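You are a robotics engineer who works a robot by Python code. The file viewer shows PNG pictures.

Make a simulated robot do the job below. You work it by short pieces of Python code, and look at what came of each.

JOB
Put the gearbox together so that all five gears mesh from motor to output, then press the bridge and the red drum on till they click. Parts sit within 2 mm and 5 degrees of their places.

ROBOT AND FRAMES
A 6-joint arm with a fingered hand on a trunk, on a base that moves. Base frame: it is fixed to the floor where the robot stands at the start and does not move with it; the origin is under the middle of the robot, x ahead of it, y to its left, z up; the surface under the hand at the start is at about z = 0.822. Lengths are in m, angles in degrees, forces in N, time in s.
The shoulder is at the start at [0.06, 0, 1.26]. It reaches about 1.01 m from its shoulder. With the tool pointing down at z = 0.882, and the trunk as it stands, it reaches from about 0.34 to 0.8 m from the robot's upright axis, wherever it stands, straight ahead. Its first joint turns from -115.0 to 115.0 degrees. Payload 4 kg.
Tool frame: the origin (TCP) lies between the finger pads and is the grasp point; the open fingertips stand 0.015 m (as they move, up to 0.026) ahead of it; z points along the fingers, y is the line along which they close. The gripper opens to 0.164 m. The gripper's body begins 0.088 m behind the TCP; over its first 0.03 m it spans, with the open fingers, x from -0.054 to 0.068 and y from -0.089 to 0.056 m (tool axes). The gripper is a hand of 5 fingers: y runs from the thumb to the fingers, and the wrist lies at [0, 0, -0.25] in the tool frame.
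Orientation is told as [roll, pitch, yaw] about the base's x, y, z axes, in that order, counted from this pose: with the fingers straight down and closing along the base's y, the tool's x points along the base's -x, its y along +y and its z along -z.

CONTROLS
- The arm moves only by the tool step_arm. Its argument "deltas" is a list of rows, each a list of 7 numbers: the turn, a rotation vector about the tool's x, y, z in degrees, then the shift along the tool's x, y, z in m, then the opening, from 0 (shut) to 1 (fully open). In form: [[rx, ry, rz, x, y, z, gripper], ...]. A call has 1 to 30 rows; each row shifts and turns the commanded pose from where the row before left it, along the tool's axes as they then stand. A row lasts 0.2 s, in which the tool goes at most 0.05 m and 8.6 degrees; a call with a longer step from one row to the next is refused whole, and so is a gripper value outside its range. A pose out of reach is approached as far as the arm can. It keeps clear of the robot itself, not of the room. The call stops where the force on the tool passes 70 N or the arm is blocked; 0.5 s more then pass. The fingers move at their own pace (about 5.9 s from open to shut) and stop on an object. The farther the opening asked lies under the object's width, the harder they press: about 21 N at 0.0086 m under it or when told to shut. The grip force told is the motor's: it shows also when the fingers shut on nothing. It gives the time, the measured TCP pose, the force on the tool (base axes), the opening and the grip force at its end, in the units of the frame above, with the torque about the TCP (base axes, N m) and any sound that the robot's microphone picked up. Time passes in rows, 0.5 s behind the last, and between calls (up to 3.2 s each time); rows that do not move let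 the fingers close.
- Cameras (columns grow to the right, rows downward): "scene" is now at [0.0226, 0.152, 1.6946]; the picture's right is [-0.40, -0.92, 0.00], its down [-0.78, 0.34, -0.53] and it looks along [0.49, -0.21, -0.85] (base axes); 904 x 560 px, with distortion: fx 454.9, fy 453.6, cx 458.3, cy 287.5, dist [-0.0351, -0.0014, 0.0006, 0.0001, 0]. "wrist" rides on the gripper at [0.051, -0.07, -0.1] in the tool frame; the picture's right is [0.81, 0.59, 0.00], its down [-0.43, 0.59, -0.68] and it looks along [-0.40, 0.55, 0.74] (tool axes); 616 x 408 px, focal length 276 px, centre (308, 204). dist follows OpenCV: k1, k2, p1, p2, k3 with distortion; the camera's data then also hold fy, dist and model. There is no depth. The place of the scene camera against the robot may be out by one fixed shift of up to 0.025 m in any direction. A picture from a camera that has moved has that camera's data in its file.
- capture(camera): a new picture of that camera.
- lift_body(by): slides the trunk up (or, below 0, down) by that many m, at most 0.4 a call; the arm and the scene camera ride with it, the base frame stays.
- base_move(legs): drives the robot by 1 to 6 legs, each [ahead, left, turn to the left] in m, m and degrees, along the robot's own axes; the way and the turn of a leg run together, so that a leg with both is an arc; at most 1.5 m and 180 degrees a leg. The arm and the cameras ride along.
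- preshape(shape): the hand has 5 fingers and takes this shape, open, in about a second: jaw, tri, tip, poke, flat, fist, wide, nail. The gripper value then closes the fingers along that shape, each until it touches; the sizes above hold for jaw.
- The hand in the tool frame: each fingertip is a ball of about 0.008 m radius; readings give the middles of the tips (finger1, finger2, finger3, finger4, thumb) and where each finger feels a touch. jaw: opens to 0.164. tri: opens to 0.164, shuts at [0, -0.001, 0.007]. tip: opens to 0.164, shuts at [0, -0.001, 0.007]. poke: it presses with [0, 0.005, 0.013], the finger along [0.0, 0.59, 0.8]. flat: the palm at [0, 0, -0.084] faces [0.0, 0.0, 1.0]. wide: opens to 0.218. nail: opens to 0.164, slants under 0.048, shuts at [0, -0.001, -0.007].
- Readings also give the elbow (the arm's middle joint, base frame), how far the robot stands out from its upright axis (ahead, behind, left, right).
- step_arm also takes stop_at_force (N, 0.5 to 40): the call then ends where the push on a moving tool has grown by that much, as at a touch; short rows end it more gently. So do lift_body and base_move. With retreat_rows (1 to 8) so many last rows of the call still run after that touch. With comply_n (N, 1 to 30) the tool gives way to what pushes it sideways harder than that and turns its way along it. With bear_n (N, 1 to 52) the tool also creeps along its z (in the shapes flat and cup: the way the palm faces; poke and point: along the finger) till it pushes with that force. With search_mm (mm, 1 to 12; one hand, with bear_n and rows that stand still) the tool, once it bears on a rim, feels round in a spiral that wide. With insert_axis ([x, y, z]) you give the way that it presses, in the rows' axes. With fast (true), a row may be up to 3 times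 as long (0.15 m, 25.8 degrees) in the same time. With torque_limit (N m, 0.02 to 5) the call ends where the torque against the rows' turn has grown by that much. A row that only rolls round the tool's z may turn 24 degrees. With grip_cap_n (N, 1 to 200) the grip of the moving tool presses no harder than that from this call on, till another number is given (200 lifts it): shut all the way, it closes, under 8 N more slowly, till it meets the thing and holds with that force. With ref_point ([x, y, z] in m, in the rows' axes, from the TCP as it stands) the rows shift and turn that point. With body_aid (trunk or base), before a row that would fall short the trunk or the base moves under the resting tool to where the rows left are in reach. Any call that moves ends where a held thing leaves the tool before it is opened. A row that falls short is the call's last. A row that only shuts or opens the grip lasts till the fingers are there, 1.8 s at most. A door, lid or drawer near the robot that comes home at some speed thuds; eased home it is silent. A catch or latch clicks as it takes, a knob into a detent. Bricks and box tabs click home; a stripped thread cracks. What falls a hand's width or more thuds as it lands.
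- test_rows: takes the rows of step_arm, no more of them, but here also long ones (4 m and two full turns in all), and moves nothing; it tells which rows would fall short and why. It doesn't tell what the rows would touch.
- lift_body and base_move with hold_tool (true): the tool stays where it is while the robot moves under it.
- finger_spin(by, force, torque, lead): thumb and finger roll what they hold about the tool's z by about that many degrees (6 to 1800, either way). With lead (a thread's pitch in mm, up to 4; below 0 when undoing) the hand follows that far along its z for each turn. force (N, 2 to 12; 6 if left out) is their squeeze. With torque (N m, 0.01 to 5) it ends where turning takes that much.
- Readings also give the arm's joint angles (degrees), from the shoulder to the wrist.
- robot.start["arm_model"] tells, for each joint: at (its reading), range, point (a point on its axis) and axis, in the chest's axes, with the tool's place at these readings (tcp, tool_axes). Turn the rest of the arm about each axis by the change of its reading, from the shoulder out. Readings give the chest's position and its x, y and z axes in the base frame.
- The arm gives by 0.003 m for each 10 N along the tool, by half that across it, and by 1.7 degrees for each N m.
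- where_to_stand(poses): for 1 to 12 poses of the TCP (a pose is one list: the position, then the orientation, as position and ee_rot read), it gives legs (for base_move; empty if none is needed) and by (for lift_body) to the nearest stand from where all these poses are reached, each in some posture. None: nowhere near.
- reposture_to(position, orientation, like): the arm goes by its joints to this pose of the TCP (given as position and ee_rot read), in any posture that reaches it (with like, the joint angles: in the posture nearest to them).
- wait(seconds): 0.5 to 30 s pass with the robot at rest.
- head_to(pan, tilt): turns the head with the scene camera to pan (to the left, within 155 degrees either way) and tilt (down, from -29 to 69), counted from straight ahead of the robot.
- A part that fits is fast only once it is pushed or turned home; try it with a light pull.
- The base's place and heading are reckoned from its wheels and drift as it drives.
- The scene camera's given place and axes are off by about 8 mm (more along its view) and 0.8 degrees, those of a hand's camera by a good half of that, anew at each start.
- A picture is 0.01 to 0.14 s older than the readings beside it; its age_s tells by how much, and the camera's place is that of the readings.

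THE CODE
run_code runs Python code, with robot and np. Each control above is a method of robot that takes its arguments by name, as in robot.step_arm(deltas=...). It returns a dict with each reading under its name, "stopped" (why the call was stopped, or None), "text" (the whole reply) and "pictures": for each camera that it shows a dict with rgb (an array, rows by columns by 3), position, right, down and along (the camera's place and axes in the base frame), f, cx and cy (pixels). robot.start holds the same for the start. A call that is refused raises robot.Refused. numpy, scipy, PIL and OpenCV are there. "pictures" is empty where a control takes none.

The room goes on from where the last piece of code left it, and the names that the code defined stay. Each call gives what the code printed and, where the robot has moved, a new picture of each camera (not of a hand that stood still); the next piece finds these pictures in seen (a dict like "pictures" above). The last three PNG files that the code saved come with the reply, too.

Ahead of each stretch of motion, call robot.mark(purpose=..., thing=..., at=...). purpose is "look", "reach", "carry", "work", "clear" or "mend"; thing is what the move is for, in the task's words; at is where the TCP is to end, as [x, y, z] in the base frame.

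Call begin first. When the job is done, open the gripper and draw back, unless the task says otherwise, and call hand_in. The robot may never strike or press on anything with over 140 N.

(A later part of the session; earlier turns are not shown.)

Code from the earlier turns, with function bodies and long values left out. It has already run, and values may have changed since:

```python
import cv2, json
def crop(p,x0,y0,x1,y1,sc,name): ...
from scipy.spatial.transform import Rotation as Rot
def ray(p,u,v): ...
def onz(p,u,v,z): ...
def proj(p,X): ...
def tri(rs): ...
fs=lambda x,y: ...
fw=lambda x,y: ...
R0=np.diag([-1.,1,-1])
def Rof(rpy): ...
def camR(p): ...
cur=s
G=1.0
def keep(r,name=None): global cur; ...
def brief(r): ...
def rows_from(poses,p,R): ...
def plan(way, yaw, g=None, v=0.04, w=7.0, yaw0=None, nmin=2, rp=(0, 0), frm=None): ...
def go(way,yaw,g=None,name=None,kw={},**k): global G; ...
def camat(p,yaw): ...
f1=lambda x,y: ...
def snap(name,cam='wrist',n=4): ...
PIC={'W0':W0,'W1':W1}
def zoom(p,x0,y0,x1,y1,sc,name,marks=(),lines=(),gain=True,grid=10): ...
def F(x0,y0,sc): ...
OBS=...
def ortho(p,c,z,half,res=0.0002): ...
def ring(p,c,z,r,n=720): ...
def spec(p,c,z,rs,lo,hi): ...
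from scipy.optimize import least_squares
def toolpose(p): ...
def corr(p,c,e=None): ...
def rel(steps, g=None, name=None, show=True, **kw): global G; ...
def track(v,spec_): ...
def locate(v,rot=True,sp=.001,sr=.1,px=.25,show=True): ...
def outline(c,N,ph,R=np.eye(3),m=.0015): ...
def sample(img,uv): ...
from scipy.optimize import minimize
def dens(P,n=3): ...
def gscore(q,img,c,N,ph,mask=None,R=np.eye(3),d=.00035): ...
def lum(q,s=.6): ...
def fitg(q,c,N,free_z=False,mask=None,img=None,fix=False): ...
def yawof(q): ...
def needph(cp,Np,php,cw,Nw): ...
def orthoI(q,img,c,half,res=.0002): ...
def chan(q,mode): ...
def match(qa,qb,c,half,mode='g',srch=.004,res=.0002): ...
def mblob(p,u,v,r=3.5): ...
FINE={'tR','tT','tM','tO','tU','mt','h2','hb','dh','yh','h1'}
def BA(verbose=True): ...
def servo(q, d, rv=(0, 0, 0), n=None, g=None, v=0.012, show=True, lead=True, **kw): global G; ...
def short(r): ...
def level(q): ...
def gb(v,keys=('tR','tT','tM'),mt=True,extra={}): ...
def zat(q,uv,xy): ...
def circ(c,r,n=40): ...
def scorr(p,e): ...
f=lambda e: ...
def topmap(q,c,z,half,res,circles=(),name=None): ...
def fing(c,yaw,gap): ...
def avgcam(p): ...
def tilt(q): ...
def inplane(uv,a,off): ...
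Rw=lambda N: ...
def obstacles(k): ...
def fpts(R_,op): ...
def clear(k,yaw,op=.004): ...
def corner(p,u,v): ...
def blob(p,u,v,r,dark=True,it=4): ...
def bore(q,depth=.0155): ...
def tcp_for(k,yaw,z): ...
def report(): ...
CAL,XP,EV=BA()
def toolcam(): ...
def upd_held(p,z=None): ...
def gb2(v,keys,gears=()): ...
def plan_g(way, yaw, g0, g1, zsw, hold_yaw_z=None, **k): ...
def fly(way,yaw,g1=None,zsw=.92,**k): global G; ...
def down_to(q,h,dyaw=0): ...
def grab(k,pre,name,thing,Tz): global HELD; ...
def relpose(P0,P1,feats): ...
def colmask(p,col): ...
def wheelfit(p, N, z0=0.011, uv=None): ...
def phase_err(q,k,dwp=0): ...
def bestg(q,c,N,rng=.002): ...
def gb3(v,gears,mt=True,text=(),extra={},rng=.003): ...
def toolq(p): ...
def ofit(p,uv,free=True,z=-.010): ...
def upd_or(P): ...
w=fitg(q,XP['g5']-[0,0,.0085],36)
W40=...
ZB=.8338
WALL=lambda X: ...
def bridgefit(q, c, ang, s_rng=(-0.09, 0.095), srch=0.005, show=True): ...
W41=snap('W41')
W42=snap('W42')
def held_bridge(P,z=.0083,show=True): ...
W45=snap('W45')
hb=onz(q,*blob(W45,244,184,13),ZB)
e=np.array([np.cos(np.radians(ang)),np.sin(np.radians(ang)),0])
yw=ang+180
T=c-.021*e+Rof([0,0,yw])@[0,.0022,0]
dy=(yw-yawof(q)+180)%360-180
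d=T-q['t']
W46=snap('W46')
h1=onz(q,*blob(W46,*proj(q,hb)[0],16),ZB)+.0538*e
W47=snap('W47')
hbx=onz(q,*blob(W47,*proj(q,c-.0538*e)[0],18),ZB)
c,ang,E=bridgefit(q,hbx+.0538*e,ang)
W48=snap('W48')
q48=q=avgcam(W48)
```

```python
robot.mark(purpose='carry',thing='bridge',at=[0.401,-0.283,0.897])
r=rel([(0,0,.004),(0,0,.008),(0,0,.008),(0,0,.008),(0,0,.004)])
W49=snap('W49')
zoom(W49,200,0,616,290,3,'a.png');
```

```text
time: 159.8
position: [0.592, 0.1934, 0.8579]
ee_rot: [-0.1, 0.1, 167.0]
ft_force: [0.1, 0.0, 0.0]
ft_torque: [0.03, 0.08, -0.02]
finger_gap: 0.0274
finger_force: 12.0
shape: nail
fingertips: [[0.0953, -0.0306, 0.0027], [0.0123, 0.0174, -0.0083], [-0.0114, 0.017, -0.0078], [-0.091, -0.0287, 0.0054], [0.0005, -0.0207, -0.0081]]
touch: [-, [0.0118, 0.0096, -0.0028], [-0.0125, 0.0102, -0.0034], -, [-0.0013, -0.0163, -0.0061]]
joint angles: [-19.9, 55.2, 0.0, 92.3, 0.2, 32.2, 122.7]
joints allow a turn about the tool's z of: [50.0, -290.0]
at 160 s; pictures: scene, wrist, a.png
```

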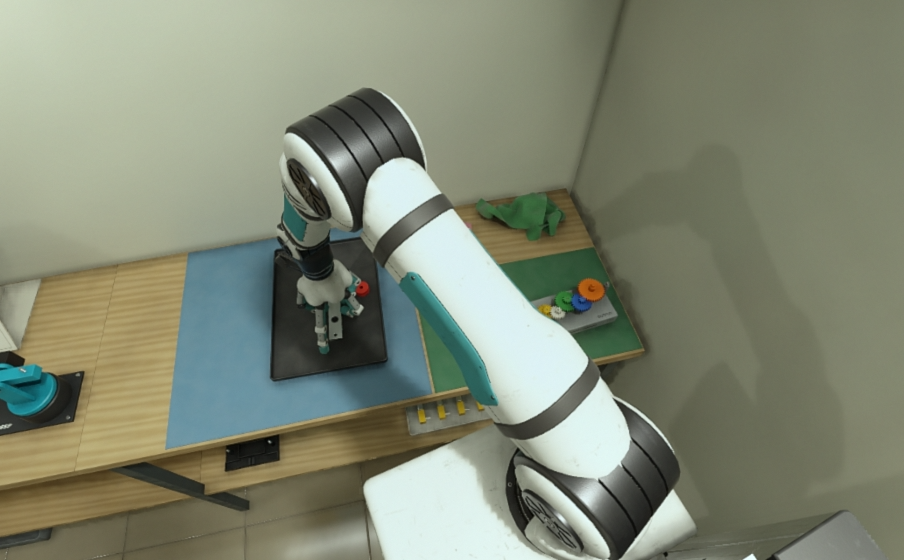

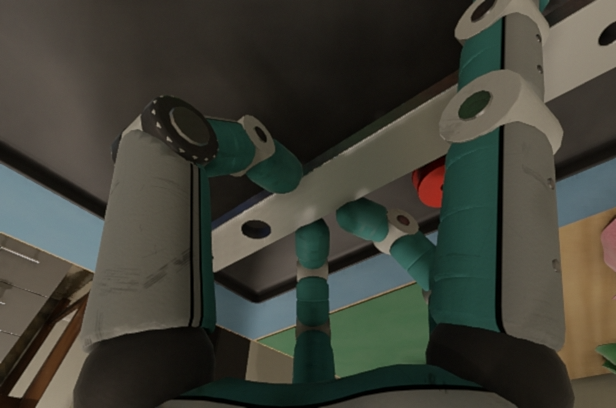

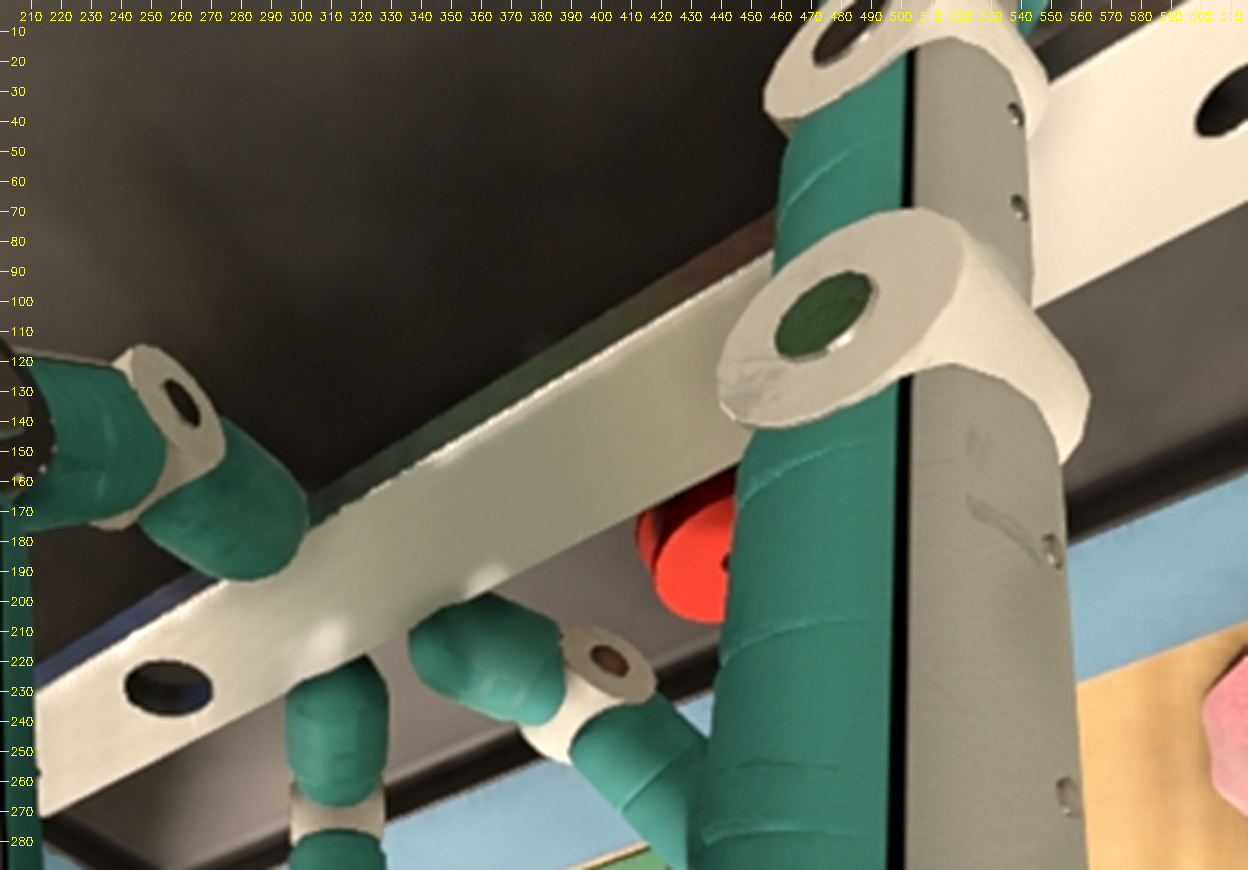

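```python
import inspect
OBS['W38'].update(p2s=F(240,85,7)(197,912),p2t=F(240,85,7)(185,978));OBS['W39'].update(p2s=F(240,85,7)(146,961))
OBS['W39']['w5']=tuple(proj(locate('W39',show=False),w[0])[0]) if False else tuple(proj(locate('W39',show=False),fitg(locate('W39',show=False),np.array([.3959,-.315,.8948]),36)[0])[0]);XP['w5']=np.array([.3959,-.315,.8948]);FINE.add('w5')
def BA2():
    vs=[v for v in OBS if PIC[v]['tcp'][1]<0];ks=sorted({k for v in vs for k in OBS[v]})
    def res(x):
        c=x[:6];E=x[6:6+6*len(vs)].reshape(-1,6);X=dict(zip(ks,x[6+6*len(vs):].reshape(-1,3)))
        o=[(c[:3]-CAL[:3])/.00001,(c[3:]-CAL[3:])/np.radians(.001),(E[:,:3]/.0009).ravel(),(E[:,3:]/np.radians(.1)).ravel()]
        for v,e in zip(vs,E):
            q=corr(PIC[v],c,e);kk=list(OBS[v])
            o.append(((proj(q,np.array([X[k] for k in kk]))-np.array([OBS[v][k] for k in kk]))/np.array([[.12 if k in FINE else .4] for k in kk])).ravel())
        for a in ['s1','s2','s3','s4','s5','p1','p2']:
            for b in 'sb':o.append((X[a+'t']-X[a+b])[:2]/.00005)
            o.append([(X[a+'b'][2]-X['p1b'][2])/.00005])
        for i in(1,2,3,4):
            o.append((X[f'g{i}']-X[f's{i}t'])[:2]/.00005)
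            for b in 'st':o.append([(X[f's{i+1}{b}'][2]-X[f's{i}{b}'][2]-.008)/.0002])
        o.append((X['w5']-X['s5t'])[:2]/.00005)
        v_=np.array([X[k][:2] for k in['mt','s1t','s2t','s3t','s4t','s5t']]);o.append((np.linalg.norm(np.diff(v_,axis=0),axis=1)-[.024,.02325,.03,.03,.03375])/.0001)
        o.append([(X[k][2]-X['p1b'][2]-.0001)/.0001 for k in ks if k[0]=='t']);o.append((X['md']-X['mt'])[:2]/.00005)
        o.append([(X['p1s'][2]-X['p2s'][2])/.00005,(X['p1t'][2]-X['p2t'][2])/.00005])
        return np.concatenate(o)
    sol=least_squares(res,np.r_[CAL,np.zeros(6*len(vs)),np.ravel([XP[k] for k in ks])],x_scale=.001,max_nfev=12)
    x=sol.x;print('rms',np.sqrt(np.mean(sol.fun**2)),abs(sol.fun).max())
    return dict(zip(ks,x[6+6*len(vs):].reshape(-1,3))),dict(zip(vs,x[6:6+6*len(vs)].reshape(-1,6)))
X2,E2=BA2()
for k in('p1s','p1t','p2s','p2t','s5t','w5','g1','g2','g3','g4','mt'):print(k,X2[k],(X2[k]-XP[k])*1e3)
u=X2['p1s']-X2['p2s'];L=np.linalg.norm(u);u/=L;m_=(X2['p1s']+X2['p2s'])/2;print(L,np.degrees(np.arctan2(u[1],u[0])),(X2['w5']-m_)@u,np.cross(u,X2['w5']-m_)[2])
v=np.array([X2[k][:2] for k in['mt','g1','s2t','s3t','s4t','s5t']]);print(np.linalg.norm(np.diff(v,axis=0),axis=1)*1e3)
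```

```text
rms 0.5555004382362475 2.9932448844700885
p1s [ 0.4095 -0.172   0.8957] [-0.4643 -0.139  -0.6705]
p1t [ 0.4095 -0.172   0.9021] [-0.4744 -0.1382 -0.4638]
p2s [ 0.3916 -0.3525  0.8957] [-0.6248 -1.0346 -0.6799]
p2t [ 0.3916 -0.3525  0.9021] [-0.6277 -1.0455 -0.4558]
s5t [ 0.3953 -0.3159  0.9011] [-0.4724 -1.087  -0.5093]
w5 [ 0.3953 -0.3159  0.8945] [-0.55   -0.8741 -0.3293]
g1 [ 0.4002 -0.2149  0.8708] [-0.4952 -0.344  -0.5593]
g2 [ 0.3865 -0.2337  0.8789] [-0.62   -0.3371 -0.47  ]
g3 [ 0.399  -0.261   0.8868] [-0.4488 -0.5077 -0.5603]
g4 [ 0.3814 -0.2853  0.895 ] [-0.6853 -0.6422 -0.3756]
mt [ 0.3902 -0.1932  0.8628] [-0.5746 -0.2314 -0.6896]
0.18136936024731679 84.31258802109203 -0.05387529520402547 -0.00012856435460086458
[23.827  23.3305 29.9591 29.9592 33.6553]
at 160 s; pictures: none, as the robot has not moved
```

```python
XP.update(X2);EV.update(E2);LH=.0907
def bmodel(wd,rb,rs,sb=-.0537):
    P=[];N=[];K=[]
    for sg in(1,-1):
        for s_ in np.arange(-.098,.098,.0015):P.append([s_,sg*wd/2,0]);N.append([0,sg,0]);K.append(0 if sg>0 else 1)
    for j,(s0,r_,n_) in enumerate(((sb,rb,48),(LH,rs,36),(-LH,rs,16))):
        for t in np.linspace(0,2*np.pi,n_,endpoint=False):P.append([s0+r_*np.cos(t),r_*np.sin(t),0]);N.append([-np.cos(t),-np.sin(t),0]);K.append(2+j)
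    return np.array(P),np.array(N,float),np.array(K)
def edgefit(q,c,R,model,par,img,bad,freepar=False,rot_sd=(.5,3,3),srchs=(6,3,2,1.5),signed=True,thr=3,zprior=None):
    c=np.array(c,float);R_=R.copy();par=np.array(par,float);x=np.zeros(6+len(par))
    def pose(x):return c+x[:3],R_@Rot.from_rotvec(x[3:6]).as_matrix(),par+x[6:]*freepar
    for sr in srchs:
        cc,RR,pp=pose(x);P,N,K=model(*pp);U=proj(q,cc+P@RR.T);Tn=proj(q,cc+(P+1e-4*np.cross([0,0,1],N))@RR.T)-U;Nn=np.stack([Tn[:,1],-Tn[:,0]],1);Nn/=np.linalg.norm(Nn,axis=1)[:,None]
        Nn*=np.sign(((proj(q,cc+(P+1e-4*N)@RR.T)-U)*Nn).sum(1))[:,None]
        t=np.arange(-sr,sr+.01,.1);S=U[:,None]+t[None,:,None]*Nn[:,None]
        g=sample(img,S-.6*Nn[:,None])-sample(img,S+.6*Nn[:,None]);g=g if signed else abs(g);i=g.argmax(1)
        ok=(g.max(1)>thr)&(i>0)&(i<len(t)-1)&(sample(bad,S).max(1)==0)&(U[:,0]<613)&(U.min(1)>2)
        M=U+t[i][:,None]*Nn
        def f(x):
            cc,RR,pp=pose(x);r_=((proj(q,cc+model(*pp)[0][ok]@RR.T)-M[ok])*Nn[ok]).sum(1)/.25
            return np.r_[r_,x[3:6]/np.radians(rot_sd),x[6:]/.002,[] if zprior is None else (cc[2]-zprior[0])/zprior[1]]
        so=least_squares(f,x,x_scale=.001,loss='cauchy' if sr<4 else 'soft_l1',f_scale=1.5);x=so.x
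    cc,RR,pp=pose(x);print('n',np.bincount(K[ok]),'med px',round(np.median(abs(so.fun[:ok.sum()]))*.25,2),'c',cc,'rpy',Rot.from_matrix(RR).as_euler('xyz',degrees=True).round(2),'par',pp*1e3)
    return cc,RR,pp,M[ok]
def bimg(P):
    a=P['rgb'].astype(np.float32);return cv2.GaussianBlur(a[...,0],(0,0),.5),cv2.dilate(((a[...,1]>1.35*a[...,0])&(a[...,1]>35)&(a[...,2]>.7*a[...,1])&(a[...,2]<1.1*a[...,1])).astype(np.uint8),np.ones((5,5))).astype(np.float32)
Rz=lambda a:Rot.from_euler('z',a,degrees=True).as_matrix()
for P in(W45,W46,W47):
    q=avgcam(P);o=edgefit(q,c,Rz(ang),bmodel,[.026,.007,.003],*bimg(P),freepar=True,rot_sd=(.05,3,3));print('  in tool',q['R'].T@(o[0]-q['t']))
    if P is W45:BP=o[2]
for P in(W47,W48,W49):
    o=edgefit(toolq(P),[-.021,-.002,.0065],Rz(180),bmodel,BP,*bimg(P),rot_sd=(2,3,3))
zoom(W49,200,0,616,290,3,'a.png',marks=o[3]);
```

```text
n [ 93 131  48  36  16] med px 0.11 c [0.6116 0.1891 0.8344] rpy [  0.     0.05 -13.  ] par [26.0515  7.1044  3.1499]
  in tool [ 0.0004 -0.0021  0.0432]
n [ 92 111  48   0  16] med px 0.2 c [0.6105 0.1886 0.8323] rpy [  0.     0.42 -13.16] par [26.4435  7.2898  2.9831]
  in tool [ 0.02  -0.002  0.013]
n [102 101  48   0   9] med px 0.18 c [0.6095 0.1886 0.8324] rpy [  0.01   0.31 -13.22] par [26.5105  7.3602  2.9039]
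  in tool [ 0.0198 -0.0007 -0.0059]
n [101  98  48   0   8] med px 0.18 c [-0.0214 -0.0019  0.0075] rpy [ -0.11   0.51 179.82] par [26.0515  7.1044  3.1499]
n [75 82 48 21] med px 0.11 c [-0.021  -0.002   0.0079] rpy [  1.89   1.39 179.56] par [26.0515  7.1044  3.1499]
n [74 85 48 20] med px 0.17 c [-0.021  -0.0022  0.0078] rpy [  1.87   1.17 179.25] par [26.0515  7.1044  3.1499]
at 160 s; pictures: a.png
```

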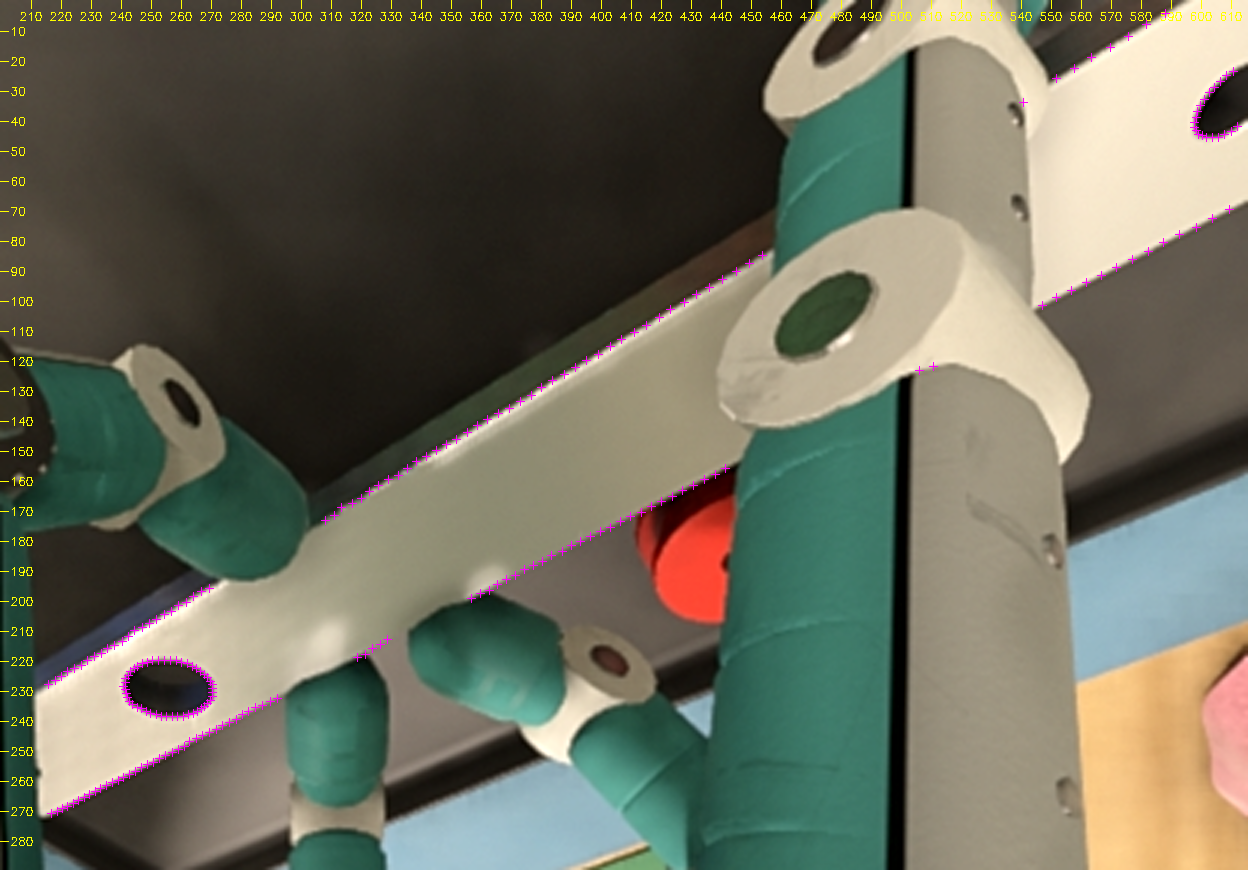

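```python
def edgepts(q,c,R,par,sr=2):
    img,bad=bimg(q);P,N,K=bmodel(*par);U=proj(q,c+P@R.T);Tn=proj(q,c+(P+1e-4*np.cross([0,0,1],N))@R.T)-U;Nn=np.stack([Tn[:,1],-Tn[:,0]],1);Nn/=np.linalg.norm(Nn,axis=1)[:,None]
    Nn*=np.sign(((proj(q,c+(P+1e-4*N)@R.T)-U)*Nn).sum(1))[:,None]
    t=np.arange(-sr,sr+.01,.05);S=U[:,None]+t[None,:,None]*Nn[:,None];g=sample(img,S-.6*Nn[:,None])-sample(img,S+.6*Nn[:,None]);i=g.argmax(1)
    ok=(g.max(1)>8)&(i>0)&(i<len(t)-1)&(sample(bad,S).max(1)==0)&(U[:,0]<613)&(U.min(1)>2)
    return ok,(U+t[i][:,None]*Nn)[ok],Nn[ok],K[ok]
data=[]
for P in(W40,W41,W42,W45,W46,W47):
    q=avgcam(P);o=edgefit(q,c,Rz(ang),bmodel,BP,*bimg(P),rot_sd=(.05,.3,3));data.append((q,o[0],o[1],edgepts(q,o[0],o[1],BP)))
def f(x):
    o=[]
    for j,(q,c0,R_,(ok,M,Nn,K)) in enumerate(data):
        y=x[8+6*j:14+6*j];RR=R_@Rot.from_rotvec(y[3:]).as_matrix()
        o+=[(((proj(q,c0+y[:3]+bmodel(*x[:4])[0][ok]@RR.T)-M)*Nn).sum(1)+np.r_[x[4:7],x[6],x[6]][K]*1e3)/.25,RR[:2,2]/np.radians(.03)]
    return np.concatenate(o+[x[4:8]*1e3/.5])
so=least_squares(f,np.r_[BP,-.0537,np.zeros(4+36)],x_scale=.001,loss='cauchy',f_scale=1.5);BX=so.x[:8];print(BX*1e3,[round(d[1][2]+so.x[10+6*j],4) for j,d in enumerate(data)],np.median(abs(so.fun))*.25)
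def heldB(P,c0=[-.021,-.002,.0075]):
    qt=toolq(P);o=edgefit(qt,c0,Rz(179.5),bmodel,BP,*bimg(P),rot_sd=(2,3,3));ok,M,Nn,K=edgepts(qt,o[0],o[1],BP)
    g=lambda y:(((proj(qt,o[0]+y[:3]+bmodel(*BX[:4])[0][ok]@(o[1]@Rot.from_rotvec(y[3:]).as_matrix()).T)-M)*Nn).sum(1)+np.r_[BX[4:7],BX[6],BX[6]][K]*1e3)/.25
    s_=least_squares(g,np.zeros(6),x_scale=.001,loss='cauchy',f_scale=1.5);cc=o[0]+s_.x[:3];RR=o[1]@Rot.from_rotvec(s_.x[3:]).as_matrix()
    print('  ->',cc,Rot.from_matrix(RR).as_euler('xyz',degrees=True).round(2),np.median(abs(s_.fun))*.25);return R0@cc,R0@RR
for P in(W47,W48,W49):HB=heldB(P)
```

```text
n [ 62 121  26  36   3] med px 0.19 c [0.613  0.1898 0.8334] rpy [  0.02   0.58 -13.36] par [26.0515  7.1044  3.1499]
n [ 92 119  48  36   6] med px 0.19 c [0.6131 0.1898 0.8344] rpy [  0.01   0.17 -13.17] par [26.0515  7.1044  3.1499]
n [100 114  48  36   4] med px 0.2 c [0.6124 0.1906 0.8341] rpy [  0.03   0.13 -13.34] par [26.0515  7.1044  3.1499]
n [ 93 131  48  36  16] med px 0.11 c [0.6116 0.1891 0.8344] rpy [  0.     0.06 -13.  ] par [26.0515  7.1044  3.1499]
n [ 91 108  48   0  16] med px 0.18 c [0.6118 0.1893 0.8339] rpy [ -0.01   0.16 -13.03] par [26.0515  7.1044  3.1499]
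n [101  98  48   0   8] med px 0.19 c [0.6113 0.1895 0.834 ] rpy [ -0.     0.39 -13.27] par [26.0515  7.1044  3.1499]
[ 25.5628   7.6578   3.4877 -53.9011   0.6023   0.2587   0.6848  -0.    ] [np.float64(0.8334), np.float64(0.8343), np.float64(0.834), np.float64(0.8343), np.float64(0.8342), np.float64(0.8342)] 0.15201622147021807
n [101  99  48   0   8] med px 0.16 c [-0.0213 -0.0019  0.0075] rpy [ -0.21   0.51 179.83] par [26.0515  7.1044  3.1499]
  -> [-0.0211 -0.0016  0.0072] [ -0.55   0.31 179.99] 0.15128362051515964
n [75 82 48 21] med px 0.11 c [-0.021  -0.002   0.0079] rpy [  1.89   1.39 179.56] par [26.0515  7.1044  3.1499]
  -> [-0.0208 -0.0019  0.0078] [  1.74   1.03 179.85] 0.1316245902059167
n [74 85 48 20] med px 0.19 c [-0.0211 -0.0022  0.0078] rpy [  1.88   1.17 179.25] par [26.0515  7.1044  3.1499]
  -> [-0.0209 -0.0021  0.0078] [  1.74   0.78 179.55] 0.15239856478654862
at 160 s; pictures: none, as the robot has not moved
```

```python
PC=(XP['p1s']+XP['p2s'])/2;ub=(XP['p1s']-XP['p2s']);ub/=np.linalg.norm(ub);RBW=Rz(np.degrees(np.arctan2(ub[1],ub[0])))
def btarget(ztop):
    Rt=RBW@HB[1].T;return np.r_[PC[:2],ztop]-Rt@HB[0],Rt
T,Rt=btarget(.930);e1_=Rot.from_matrix(Rt@R0).as_euler('xyz',degrees=True);print(T,e1_)
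def fly2(way,e_end,yaw0,zsw,zend,v=.025,g1=None):
    global G
    p0=np.array(cur['position']);e0=np.array(cur['ee_rot'],float);R=Rof(e0)
    rows=plan(way,e0[2],rp=e0[:2],v=v);e0[2]=yaw0+((e0[2]-yaw0+180)%360-180)
    P=p0+np.cumsum(np.array(rows)[:,3:6]@R.T,0);n=len(P);i0=int(np.argmax(P[:,2]>zsw));i1=n-1-int(np.argmax(P[::-1,2]>zend))
    a=np.clip((np.arange(n)-i0)/max(1,i1-i0),0,1);a=.5*a+.5*(3*a*a-2*a**3);g1=G if g1 is None else g1
    rows=rows_from([(P[i],Rof(e0+(np.array(e_end)-e0)*a[i]),g1 if i>i0 else G) for i in range(n)],p0,R)
    t=robot.test_rows(deltas=rows)['text'];assert t.startswith('every'),t
    G=g1;r=keep(robot.step_arm(deltas=rows));brief(r);return r
x,y,_=cur['position']
fly2([[x-.003,y-.008,.955],[T[0]+.002,T[1]+.006,.968],T],e1_,-193,.88,.95)
W50=snap('W50')
```

```text
[ 0.401  -0.2831  0.922 ] [  1.7461   0.7687 -95.2177]
time: 166.1
position: [0.4016, -0.2836, 0.9211]
ee_rot: [1.7, 0.7, -95.2]
ft_force: [0.3, 0.1, -0.7]
ft_torque: [0.01, 0.0, 0.01]
finger_gap: 0.0272
finger_force: 12.0
shape: nail
fingertips: [[0.0953, -0.0306, 0.0027], [0.0123, 0.0174, -0.0083], [-0.0114, 0.017, -0.0078], [-0.0882, -0.0288, 0.005], [-0.0005, -0.0224, -0.0072]]
touch: [-, [0.0126, 0.0102, -0.0025], [-0.0126, 0.0094, -0.0025], -, [-0.0003, -0.0163, -0.0054]]
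joint angles: [40.7, 35.5, 0.0, 120.2, 3.9, 23.3, -39.1]
joints allow a turn about the tool's z of: [210.0, -130.0]
at 166 s; pictures: scene, wrist
```

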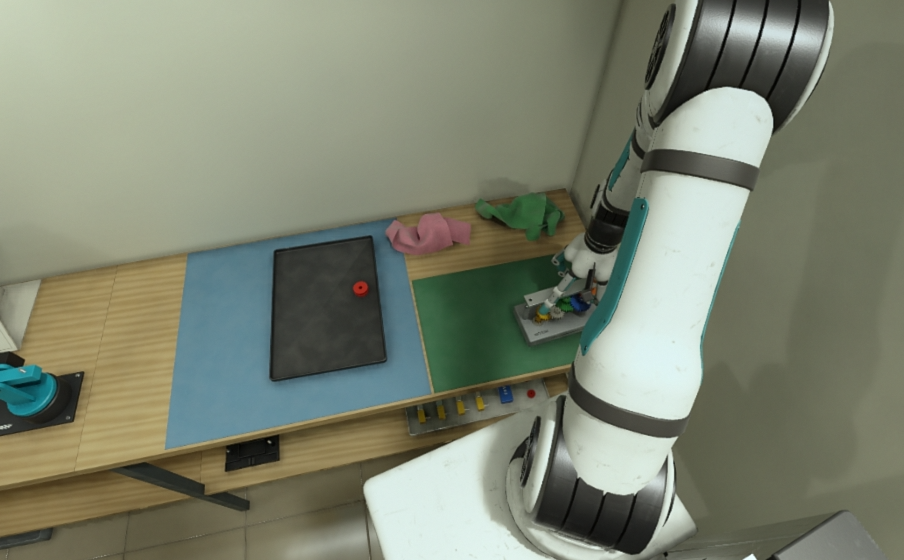

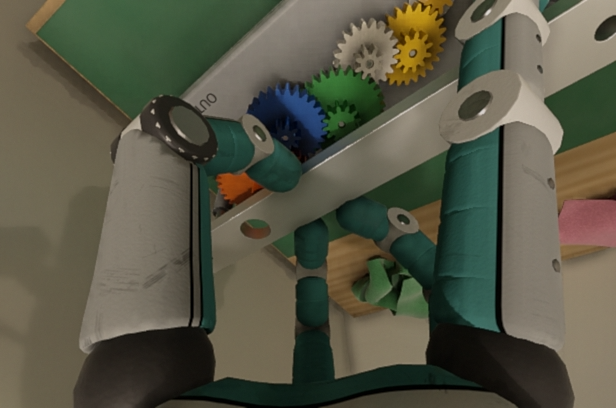

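```python
def heldB2(P,init,save=None):
    qt=toolq(P);c0,Rr=R0@init[0],R0@init[1];y=np.zeros(6)
    im=cv2.GaussianBlur(P['rgb'].astype(np.float32),(0,0),.5);bad=np.zeros(im.shape[:2],np.float32)
    for poly in([(0,90),(250,108),(280,140),(306,172),(295,194),(268,200),(218,180),(218,407),(0,407)],[(452,0),(553,0),(553,40),(547,100),(570,140),(560,407),(430,407),(436,120),(452,85)]):cv2.fillPoly(bad,[np.array(poly)],1)
    Pm,N,K=bmodel(*BX[:4]);bias=np.r_[BX[4:7],BX[6],BX[6]][K]*1e3
    for sr,use in((9,(1,2,3)),(4,(1,2,3)),(2,(0,1,2,3)),(1.5,(0,1,2,3))):
        c,R=c0+y[:3],Rr@Rot.from_rotvec(y[3:]).as_matrix()
        U=proj(qt,c+Pm@R.T);Tn=proj(qt,c+(Pm+1e-4*np.cross([0,0,1],N))@R.T)-U;Nn=np.stack([Tn[:,1],-Tn[:,0]],1);Nn/=np.linalg.norm(Nn,axis=1)[:,None]
        Nn*=np.sign(((proj(qt,c+(Pm+1e-4*N)@R.T)-U)*Nn).sum(1))[:,None];U=U+Nn*bias[:,None]
        t=np.arange(-sr,sr+.01,.05);S=U[:,None]+t[None,:,None]*Nn[:,None]
        g=np.sqrt(sum((sample(im[...,k],S-.6*Nn[:,None])-sample(im[...,k],S+.6*Nn[:,None]))**2 for k in range(3)));i=g.argmax(1)
        ok=(g.max(1)>10)&(i>0)&(i<len(t)-1)&(sample(bad,S).max(1)==0)&(U[:,0]<613)&(U.min(1)>2)&np.isin(K,use);M=U+t[i][:,None]*Nn
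        sd=(.0003,.2) if len(use)==3 else (.001,1.)
        f=lambda y:np.r_[(((proj(qt,c0+y[:3]+Pm@(Rr@Rot.from_rotvec(y[3:]).as_matrix()).T)-M)*Nn).sum(1)+bias)[ok]/.3,y[2]/sd[0]*3,y[3:5]/np.radians(sd[1])*3]
        s_=least_squares(f,y,x_scale=.001,loss='soft_l1' if sr>5 else 'cauchy',f_scale=1.5);y=s_.x
    c,R=c0+y[:3],Rr@Rot.from_rotvec(y[3:]).as_matrix()
    print('held bridge',c,Rot.from_matrix(R).as_euler('xyz',degrees=True).round(2),np.bincount(K[ok]),round(np.median(abs(s_.fun))*.3,2))
    if save:zoom(P,200,0,616,290,3,save,marks=M[ok][::3])
    return R0@c,R0@R
heldB2(W49,HB);HB0=HB;HB=heldB2(W50,HB,'a.png')
q=gb3('W50',(2,1,3),mt=False,text=('tO',))
def berr(q,H=None):
    H=H or HB;c=q['t']+q['R']@H[0];R=q['R']@H[1]
    for nm,s_,k in(('h1',LH,'p1s'),('hb',-.0539,'w5'),('h2',-LH,'p2s')):
        x=c+R@[s_,0,-.0065];print(nm,'to go mm',((np.r_[XP[k][:2],PC[2]]-x)*1e3).round(2),end='; ')
    rv=Rot.from_matrix(RBW@R.T).as_rotvec(degrees=True);print('rot',rv.round(2));return rv
berr(q)
```

```text
held bridge [-0.0209 -0.0021  0.0078] [  1.88   0.78 179.55] [62 90 48 20] 0.15
held bridge [-0.0211 -0.0028  0.0073] [  1.33   1.64 179.65] [61 79 48 23] 0.21
gear 2 30.6 145
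gear 1 9.9 225
gear 3 4.2 97
W50 tcp [ 0.4002 -0.2848  0.9212] d mm [-0.3302  0.2791  0.3998] deg [-0.0116  0.0051  0.0357] res {'g2': [-0.02, 0.03], 'g1': [0.05, -0.04], 'g3': [-0.02, -0.06], 'tO': [-0.02, 0.09]}
h1 to go mm [  1.56   1.39 -24.82]; hb to go mm [  1.52   1.41 -27.36]; h2 to go mm [  1.35   1.41 -28.  ]; rot [ 1.04  0.34 -0.07]
at 166 s; pictures: a.png
```

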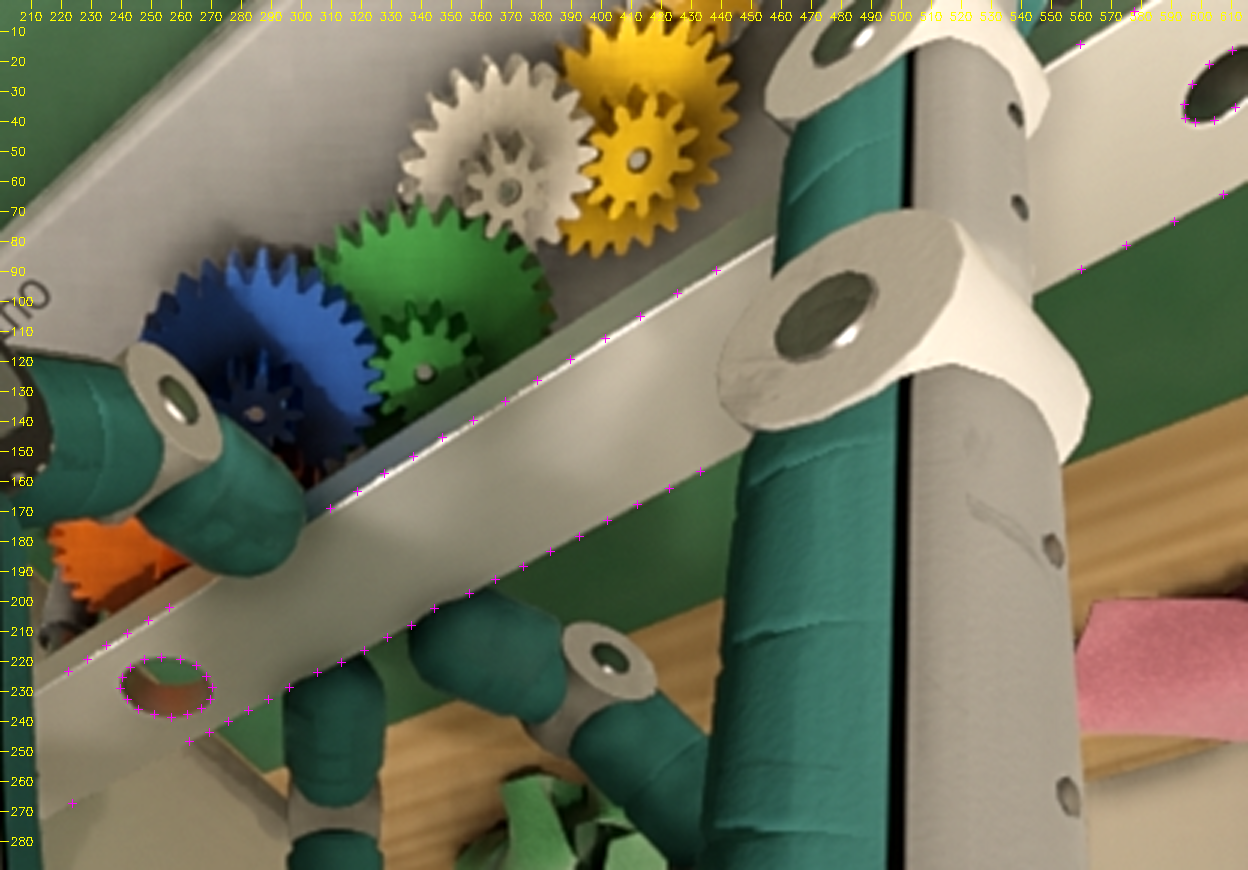

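```python
def bmove(q,hgt,**k):
    T,Rt=btarget(PC[2]+.0065+hgt);rv=Rot.from_matrix(Rt@q['R'].T).as_rotvec(degrees=True);print('move',(T-q['t'])*1e3,rv);return servo(q,T-q['t'],rv,**k)
bmove(q,.0122,v=.005)
W51=snap('W51');HB=heldB2(W51,HB,'a.png')
q=gb3('W51',(2,1,3),mt=False,text=('tO',));berr(q)
zoom(W51,205,170,315,270,9,'b.png',lines=[proj(q,circ(XP['w5']+[0,0,.0188],.004)),proj(q,circ(XP['p2s'],.006))]);
```

```text
move [  1.419    1.4196 -14.6   ] [ 1.0443  0.3395 -0.0703]
time: 167.2 | position: [0.4028, -0.2829, 0.9084] | ee_rot: [1.5, 2.0, -95.2] | ft_force: [-0.7, 0.2, -1.3] | ft_torque: [0.0, -0.01, 0.02] | finger_gap: 0.0272 | finger_force: 12.0 | joint angles: [40.9, 38.1, 0.0, 118.8, 6.4, 23.2, -41.5]
held bridge [-0.021  -0.0029  0.0073] [  1.38   1.57 179.72] [60 89 48 23] 0.18
gear 2 30.9 130
gear 1 10.0 211
gear 3 7.2 62
W51 tcp [ 0.4019 -0.2827  0.9071] d mm [-1.472   0.4013  2.0298] deg [ 0.0211  0.0053 -0.0234] res {'g2': [0.36, -0.07], 'g1': [-0.02, -0.03], 'g3': [-0.41, 0.12]}
h1 to go mm [ -0.08  -0.55 -13.65]; hb to go mm [ -0.23  -0.5  -12.47]; h2 to go mm [ -0.43  -0.49 -12.17]; rot [-0.46  0.1  -0.11]
at 167 s; pictures: scene, wrist, a.png, b.png
```

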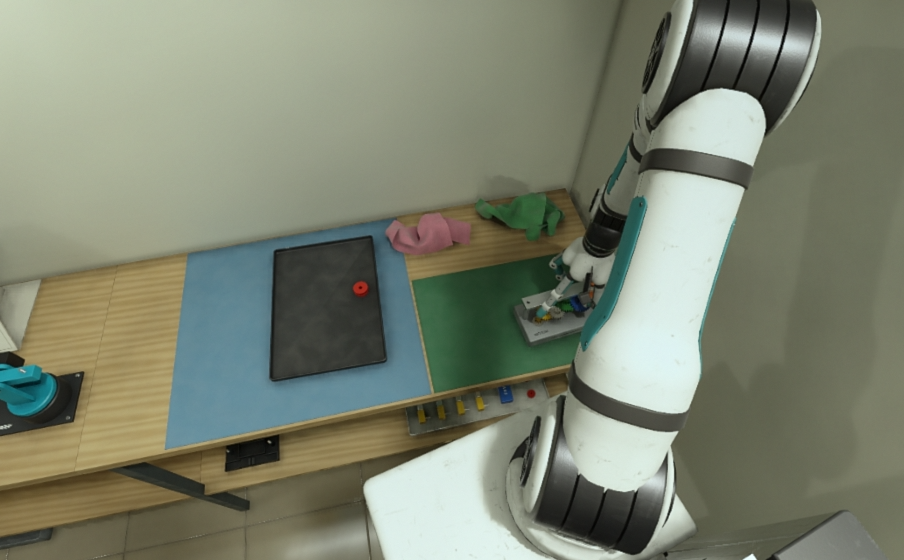

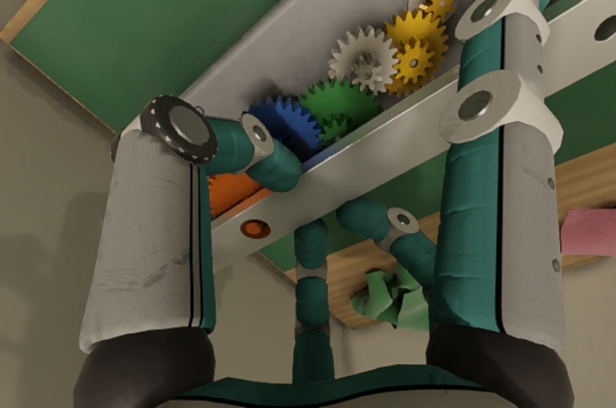

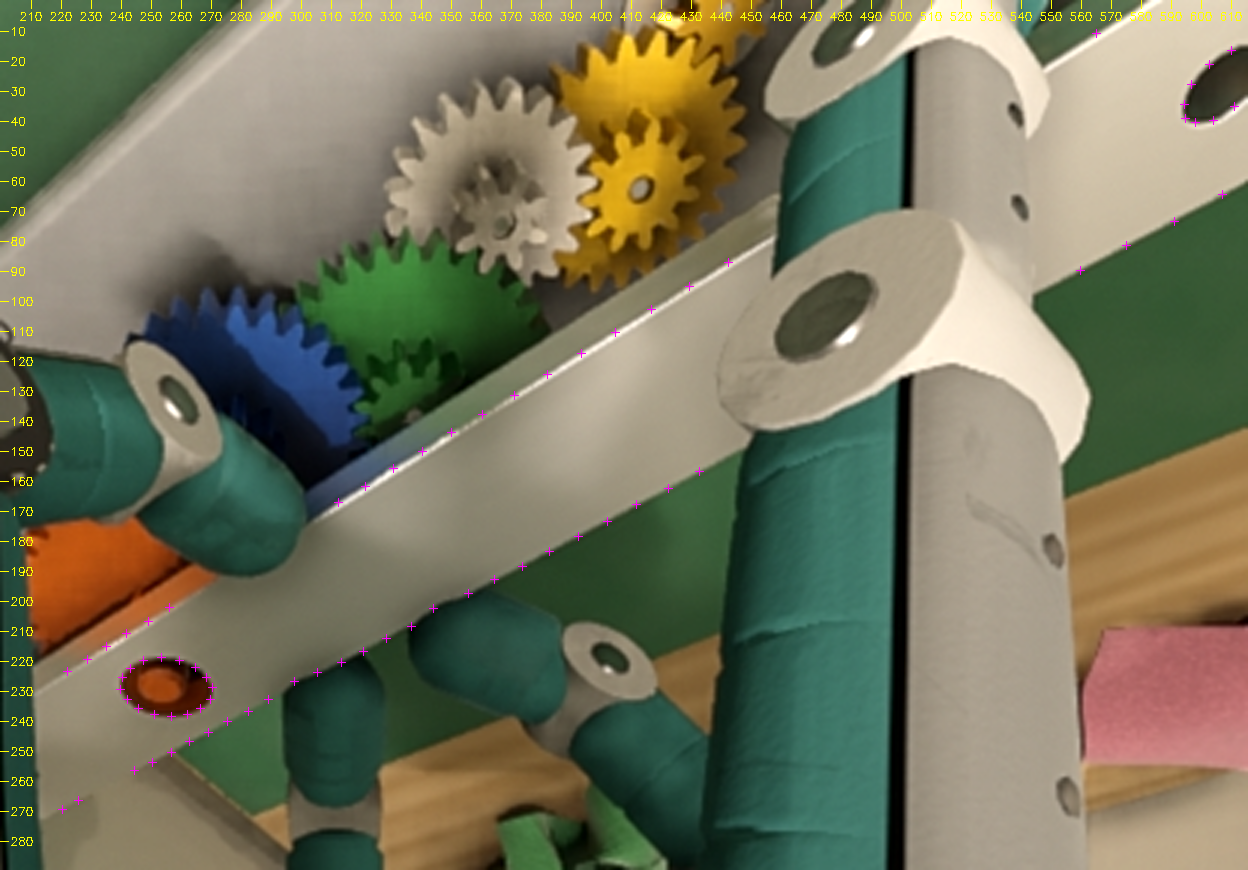

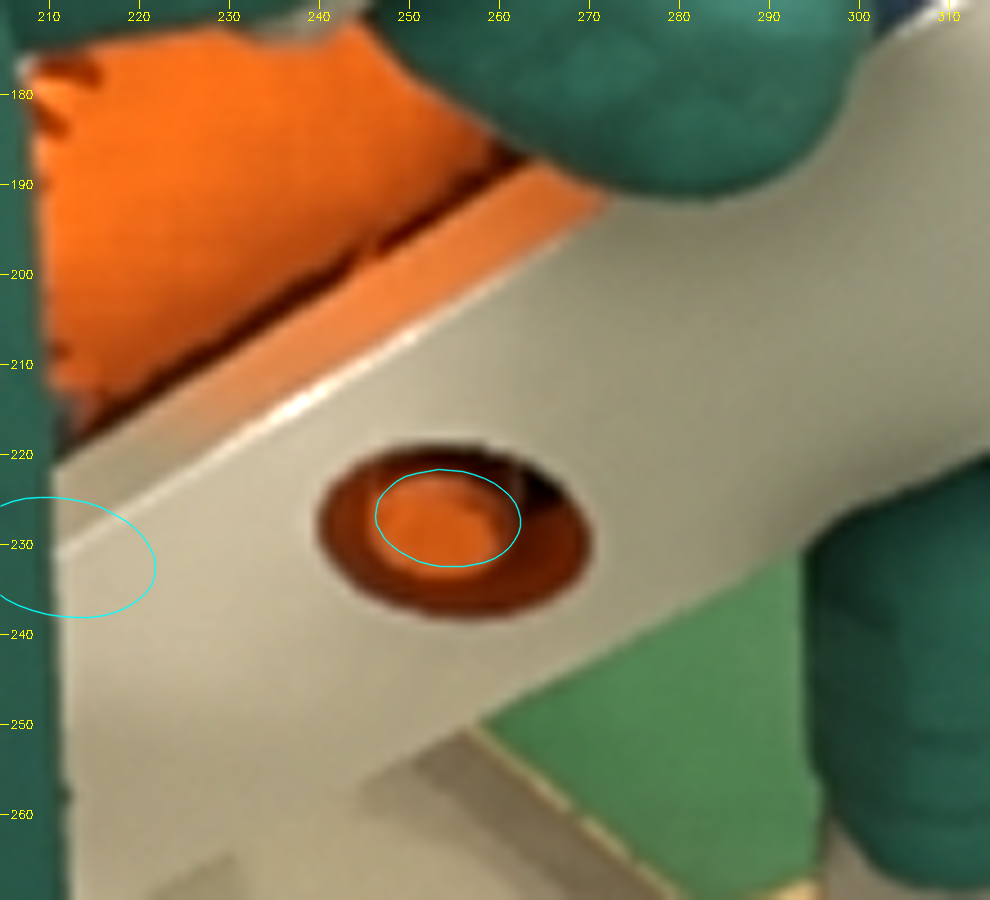

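```python
for v,uv in(('W39',F(240,85,7)(445,864)),('W38',F(240,85,7)(511,818))):print(zat(locate(v,show=False),uv,XP['w5']))
XP['st']=np.r_[XP['w5'][:2],zat(locate('W39',show=False),F(240,85,7)(445,864),XP['w5'])[0]]
OBS['W51'].pop('g3');OBS['W51']['st']=F(205,170,9)(438,526);q=locate('W51');rv=berr(q)
```

```text
(np.float64(0.9132395266157758), array([-0.0342, -0.0251]))
(np.float64(0.9136105174869336), array([0.1083, 0.088 ]))
W51 tcp [ 0.4024 -0.2826  0.9062] d mm [-0.9703  0.527   1.1384] deg [-0.006   0.0104  0.0171] res {'g2': [0.02, -0.03], 'g1': [-0.01, -0.03], 'st': [-0.01, 0.07]}
h1 to go mm [ -0.5   -0.68 -12.71]; hb to go mm [ -0.76  -0.62 -11.6 ]; h2 to go mm [ -0.99  -0.61 -11.31]; rot [-0.43  0.1  -0.15]
at 167 s; pictures: none, as the robot has not moved
```

```python
servo(q,[-.0007,-.0006,-.0012],rv*[.6,0,1],n=2)
W52=snap('W52');HB=heldB2(W52,HB)
def stubuv(P,q):
    a=P['rgb'].astype(np.float32);img=cv2.GaussianBlur(a[...,0]+a[...,1]-2*a[...,2],(0,0),.5);t=np.linspace(0,2*np.pi,40,endpoint=False);D=np.stack([np.cos(t),np.sin(t),0*t],1)
    sc=lambda x:-np.sqrt(np.clip(sample(img,proj(q,XP['st']+np.r_[x*1e-3,0]+.0034*D))-sample(img,proj(q,XP['st']+np.r_[x*1e-3,0]+.0042*D)),0,None)).sum()
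    so=minimize(sc,[0,0],method='Nelder-Mead',options=dict(initial_simplex=[[0,0],[.5,0],[0,.5]]));return tuple(proj(q,XP['st']+np.r_[so.x*1e-3,0])[0])
print(stubuv(W51,q),OBS['W51']['st'])
q=gb3('W52',(2,1),mt=False);OBS['W52']['st']=stubuv(W52,q);q=locate('W52');rv=berr(q)
zoom(W52,225,200,295,255,12,'b.png',lines=[proj(q,circ(XP['st'],.004))]);
```

```text
time: 167.9 | position: [0.4024, -0.2836, 0.905] | ee_rot: [1.2, 1.4, -95.1] | ft_force: [0.2, 0.1, -1.2] | ft_torque: [0.0, 0.0, 0.0] | finger_gap: 0.0272 | finger_force: 11.8 | joint angles: [40.7, 38.2, 0.0, 118.9, 5.1, 22.8, -40.3]
held bridge [-0.021  -0.0028  0.0073] [  1.34   1.58 179.72] [60 89 48 24] 0.16
(np.float64(253.21412514435212), np.float64(227.74337189492906)) (253.22222222222223, 228.0)
gear 2 30.7 146
gear 1 10.0 201
W52 tcp [ 0.4014 -0.2835  0.9058] d mm [-0.38   -0.5825 -0.5093] deg [-0.011   0.0007 -0.0021] res {'g2': [0.03, -0.04], 'g1': [-0.05, 0.04]}
W52 tcp [ 0.4018 -0.2834  0.905 ] d mm [ 0.0248 -0.5271 -1.2809] deg [-0.0129  0.0068  0.033 ] res {'g2': [-0.15, -0.03], 'g1': [0.05, 0.02], 'st': [0.09, -0.0]}
h1 to go mm [  0.5    0.11 -10.36]; hb to go mm [ -0.19   0.22 -10.73]; h2 to go mm [ -0.53   0.24 -10.82]; rot [ 0.14 -0.11 -0.33]
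at 168 s; pictures: scene, wrist, b.png
```

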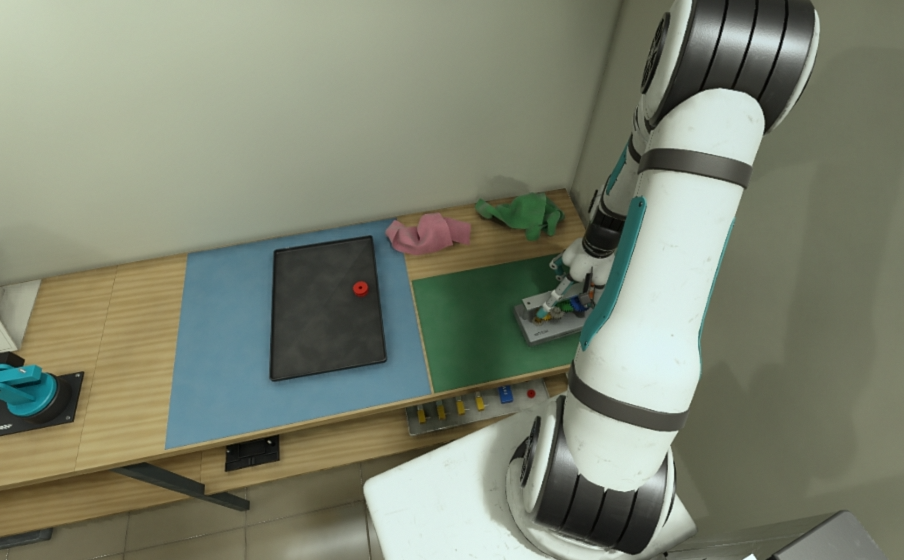

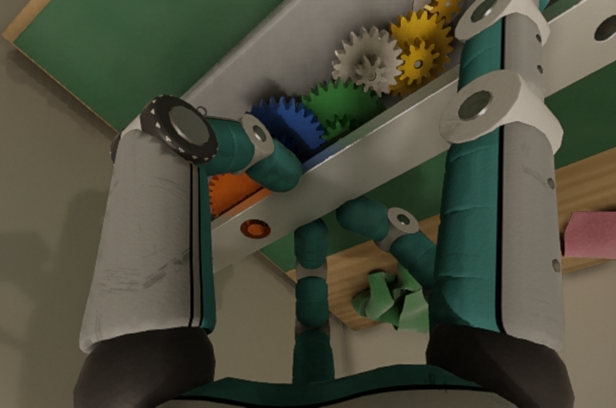

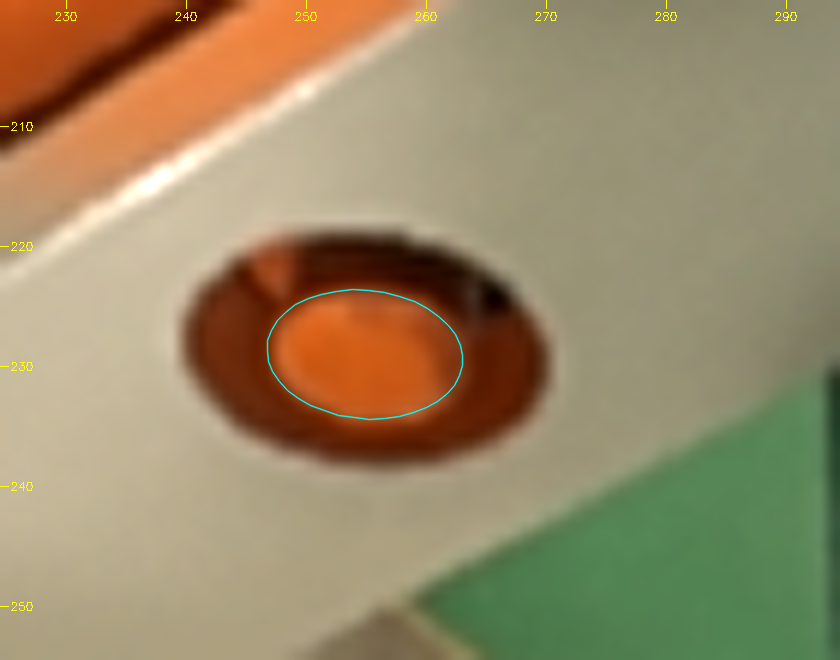

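```python
r=rel([(0,.0001,-.001,-.15)]*2+[(0,0,-.001)]*11,stop_at_force=6)
W53=snap('W53');HB=heldB2(W53,HB,'a.png')
q=gb3('W53',(2,1),mt=False);rv=berr(q)
zoom(W53,225,200,295,265,12,'b.png',lines=[proj(q,circ(XP['st'],.004))]);
```

```text
time: 170.9
position: [0.4034, -0.2819, 0.8966]
ee_rot: [1.3, 1.4, -95.6]
ft_force: [2.6, -1.4, -2.2]
ft_torque: [-0.05, -0.06, 0.04]
finger_gap: 0.0274
finger_force: 12.3
shape: nail
fingertips: [[0.0953, -0.0306, 0.0027], [0.0118, 0.0162, -0.0082], [-0.013, 0.0157, -0.008], [-0.0882, -0.0288, 0.005], [-0.0005, -0.0224, -0.0072]]
touch: [-, [0.0126, 0.0092, -0.0016], [-0.0139, 0.009, -0.0014], -, [0.0014, -0.0166, -0.0068]]
joint angles: [40.6, 39.4, 0.0, 118.6, 5.2, 21.8, -39.8]
joints allow a turn about the tool's z of: [210.0, -130.0]
heard: snap
stopped in row 13: the force on the tool changed by as much as was asked; the commanded pose now lies on the row's line, as far along as the tool got
held bridge [-0.021  -0.0035  0.0073] [  1.42   1.8  179.76] [59 87 45 24] 0.2
gear 2 31.0 117
gear 1 10.2 118
W53 tcp [ 0.4023 -0.2831  0.8962] d mm [-1.5826 -0.1272 -0.6659] deg [-0.0055 -0.0038 -0.0026] res {'g2': [-0.02, -0.1], 'g1': [0.0, 0.08]}
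h1 to go mm [-0.62 -0.14 -1.19]; hb to go mm [ 0.17 -0.19 -2.09]; h2 to go mm [ 0.21 -0.2  -2.31]; rot [ 0.33 -0.23  0.26]
at 171 s; pictures: scene, wrist, a.png, b.png
```

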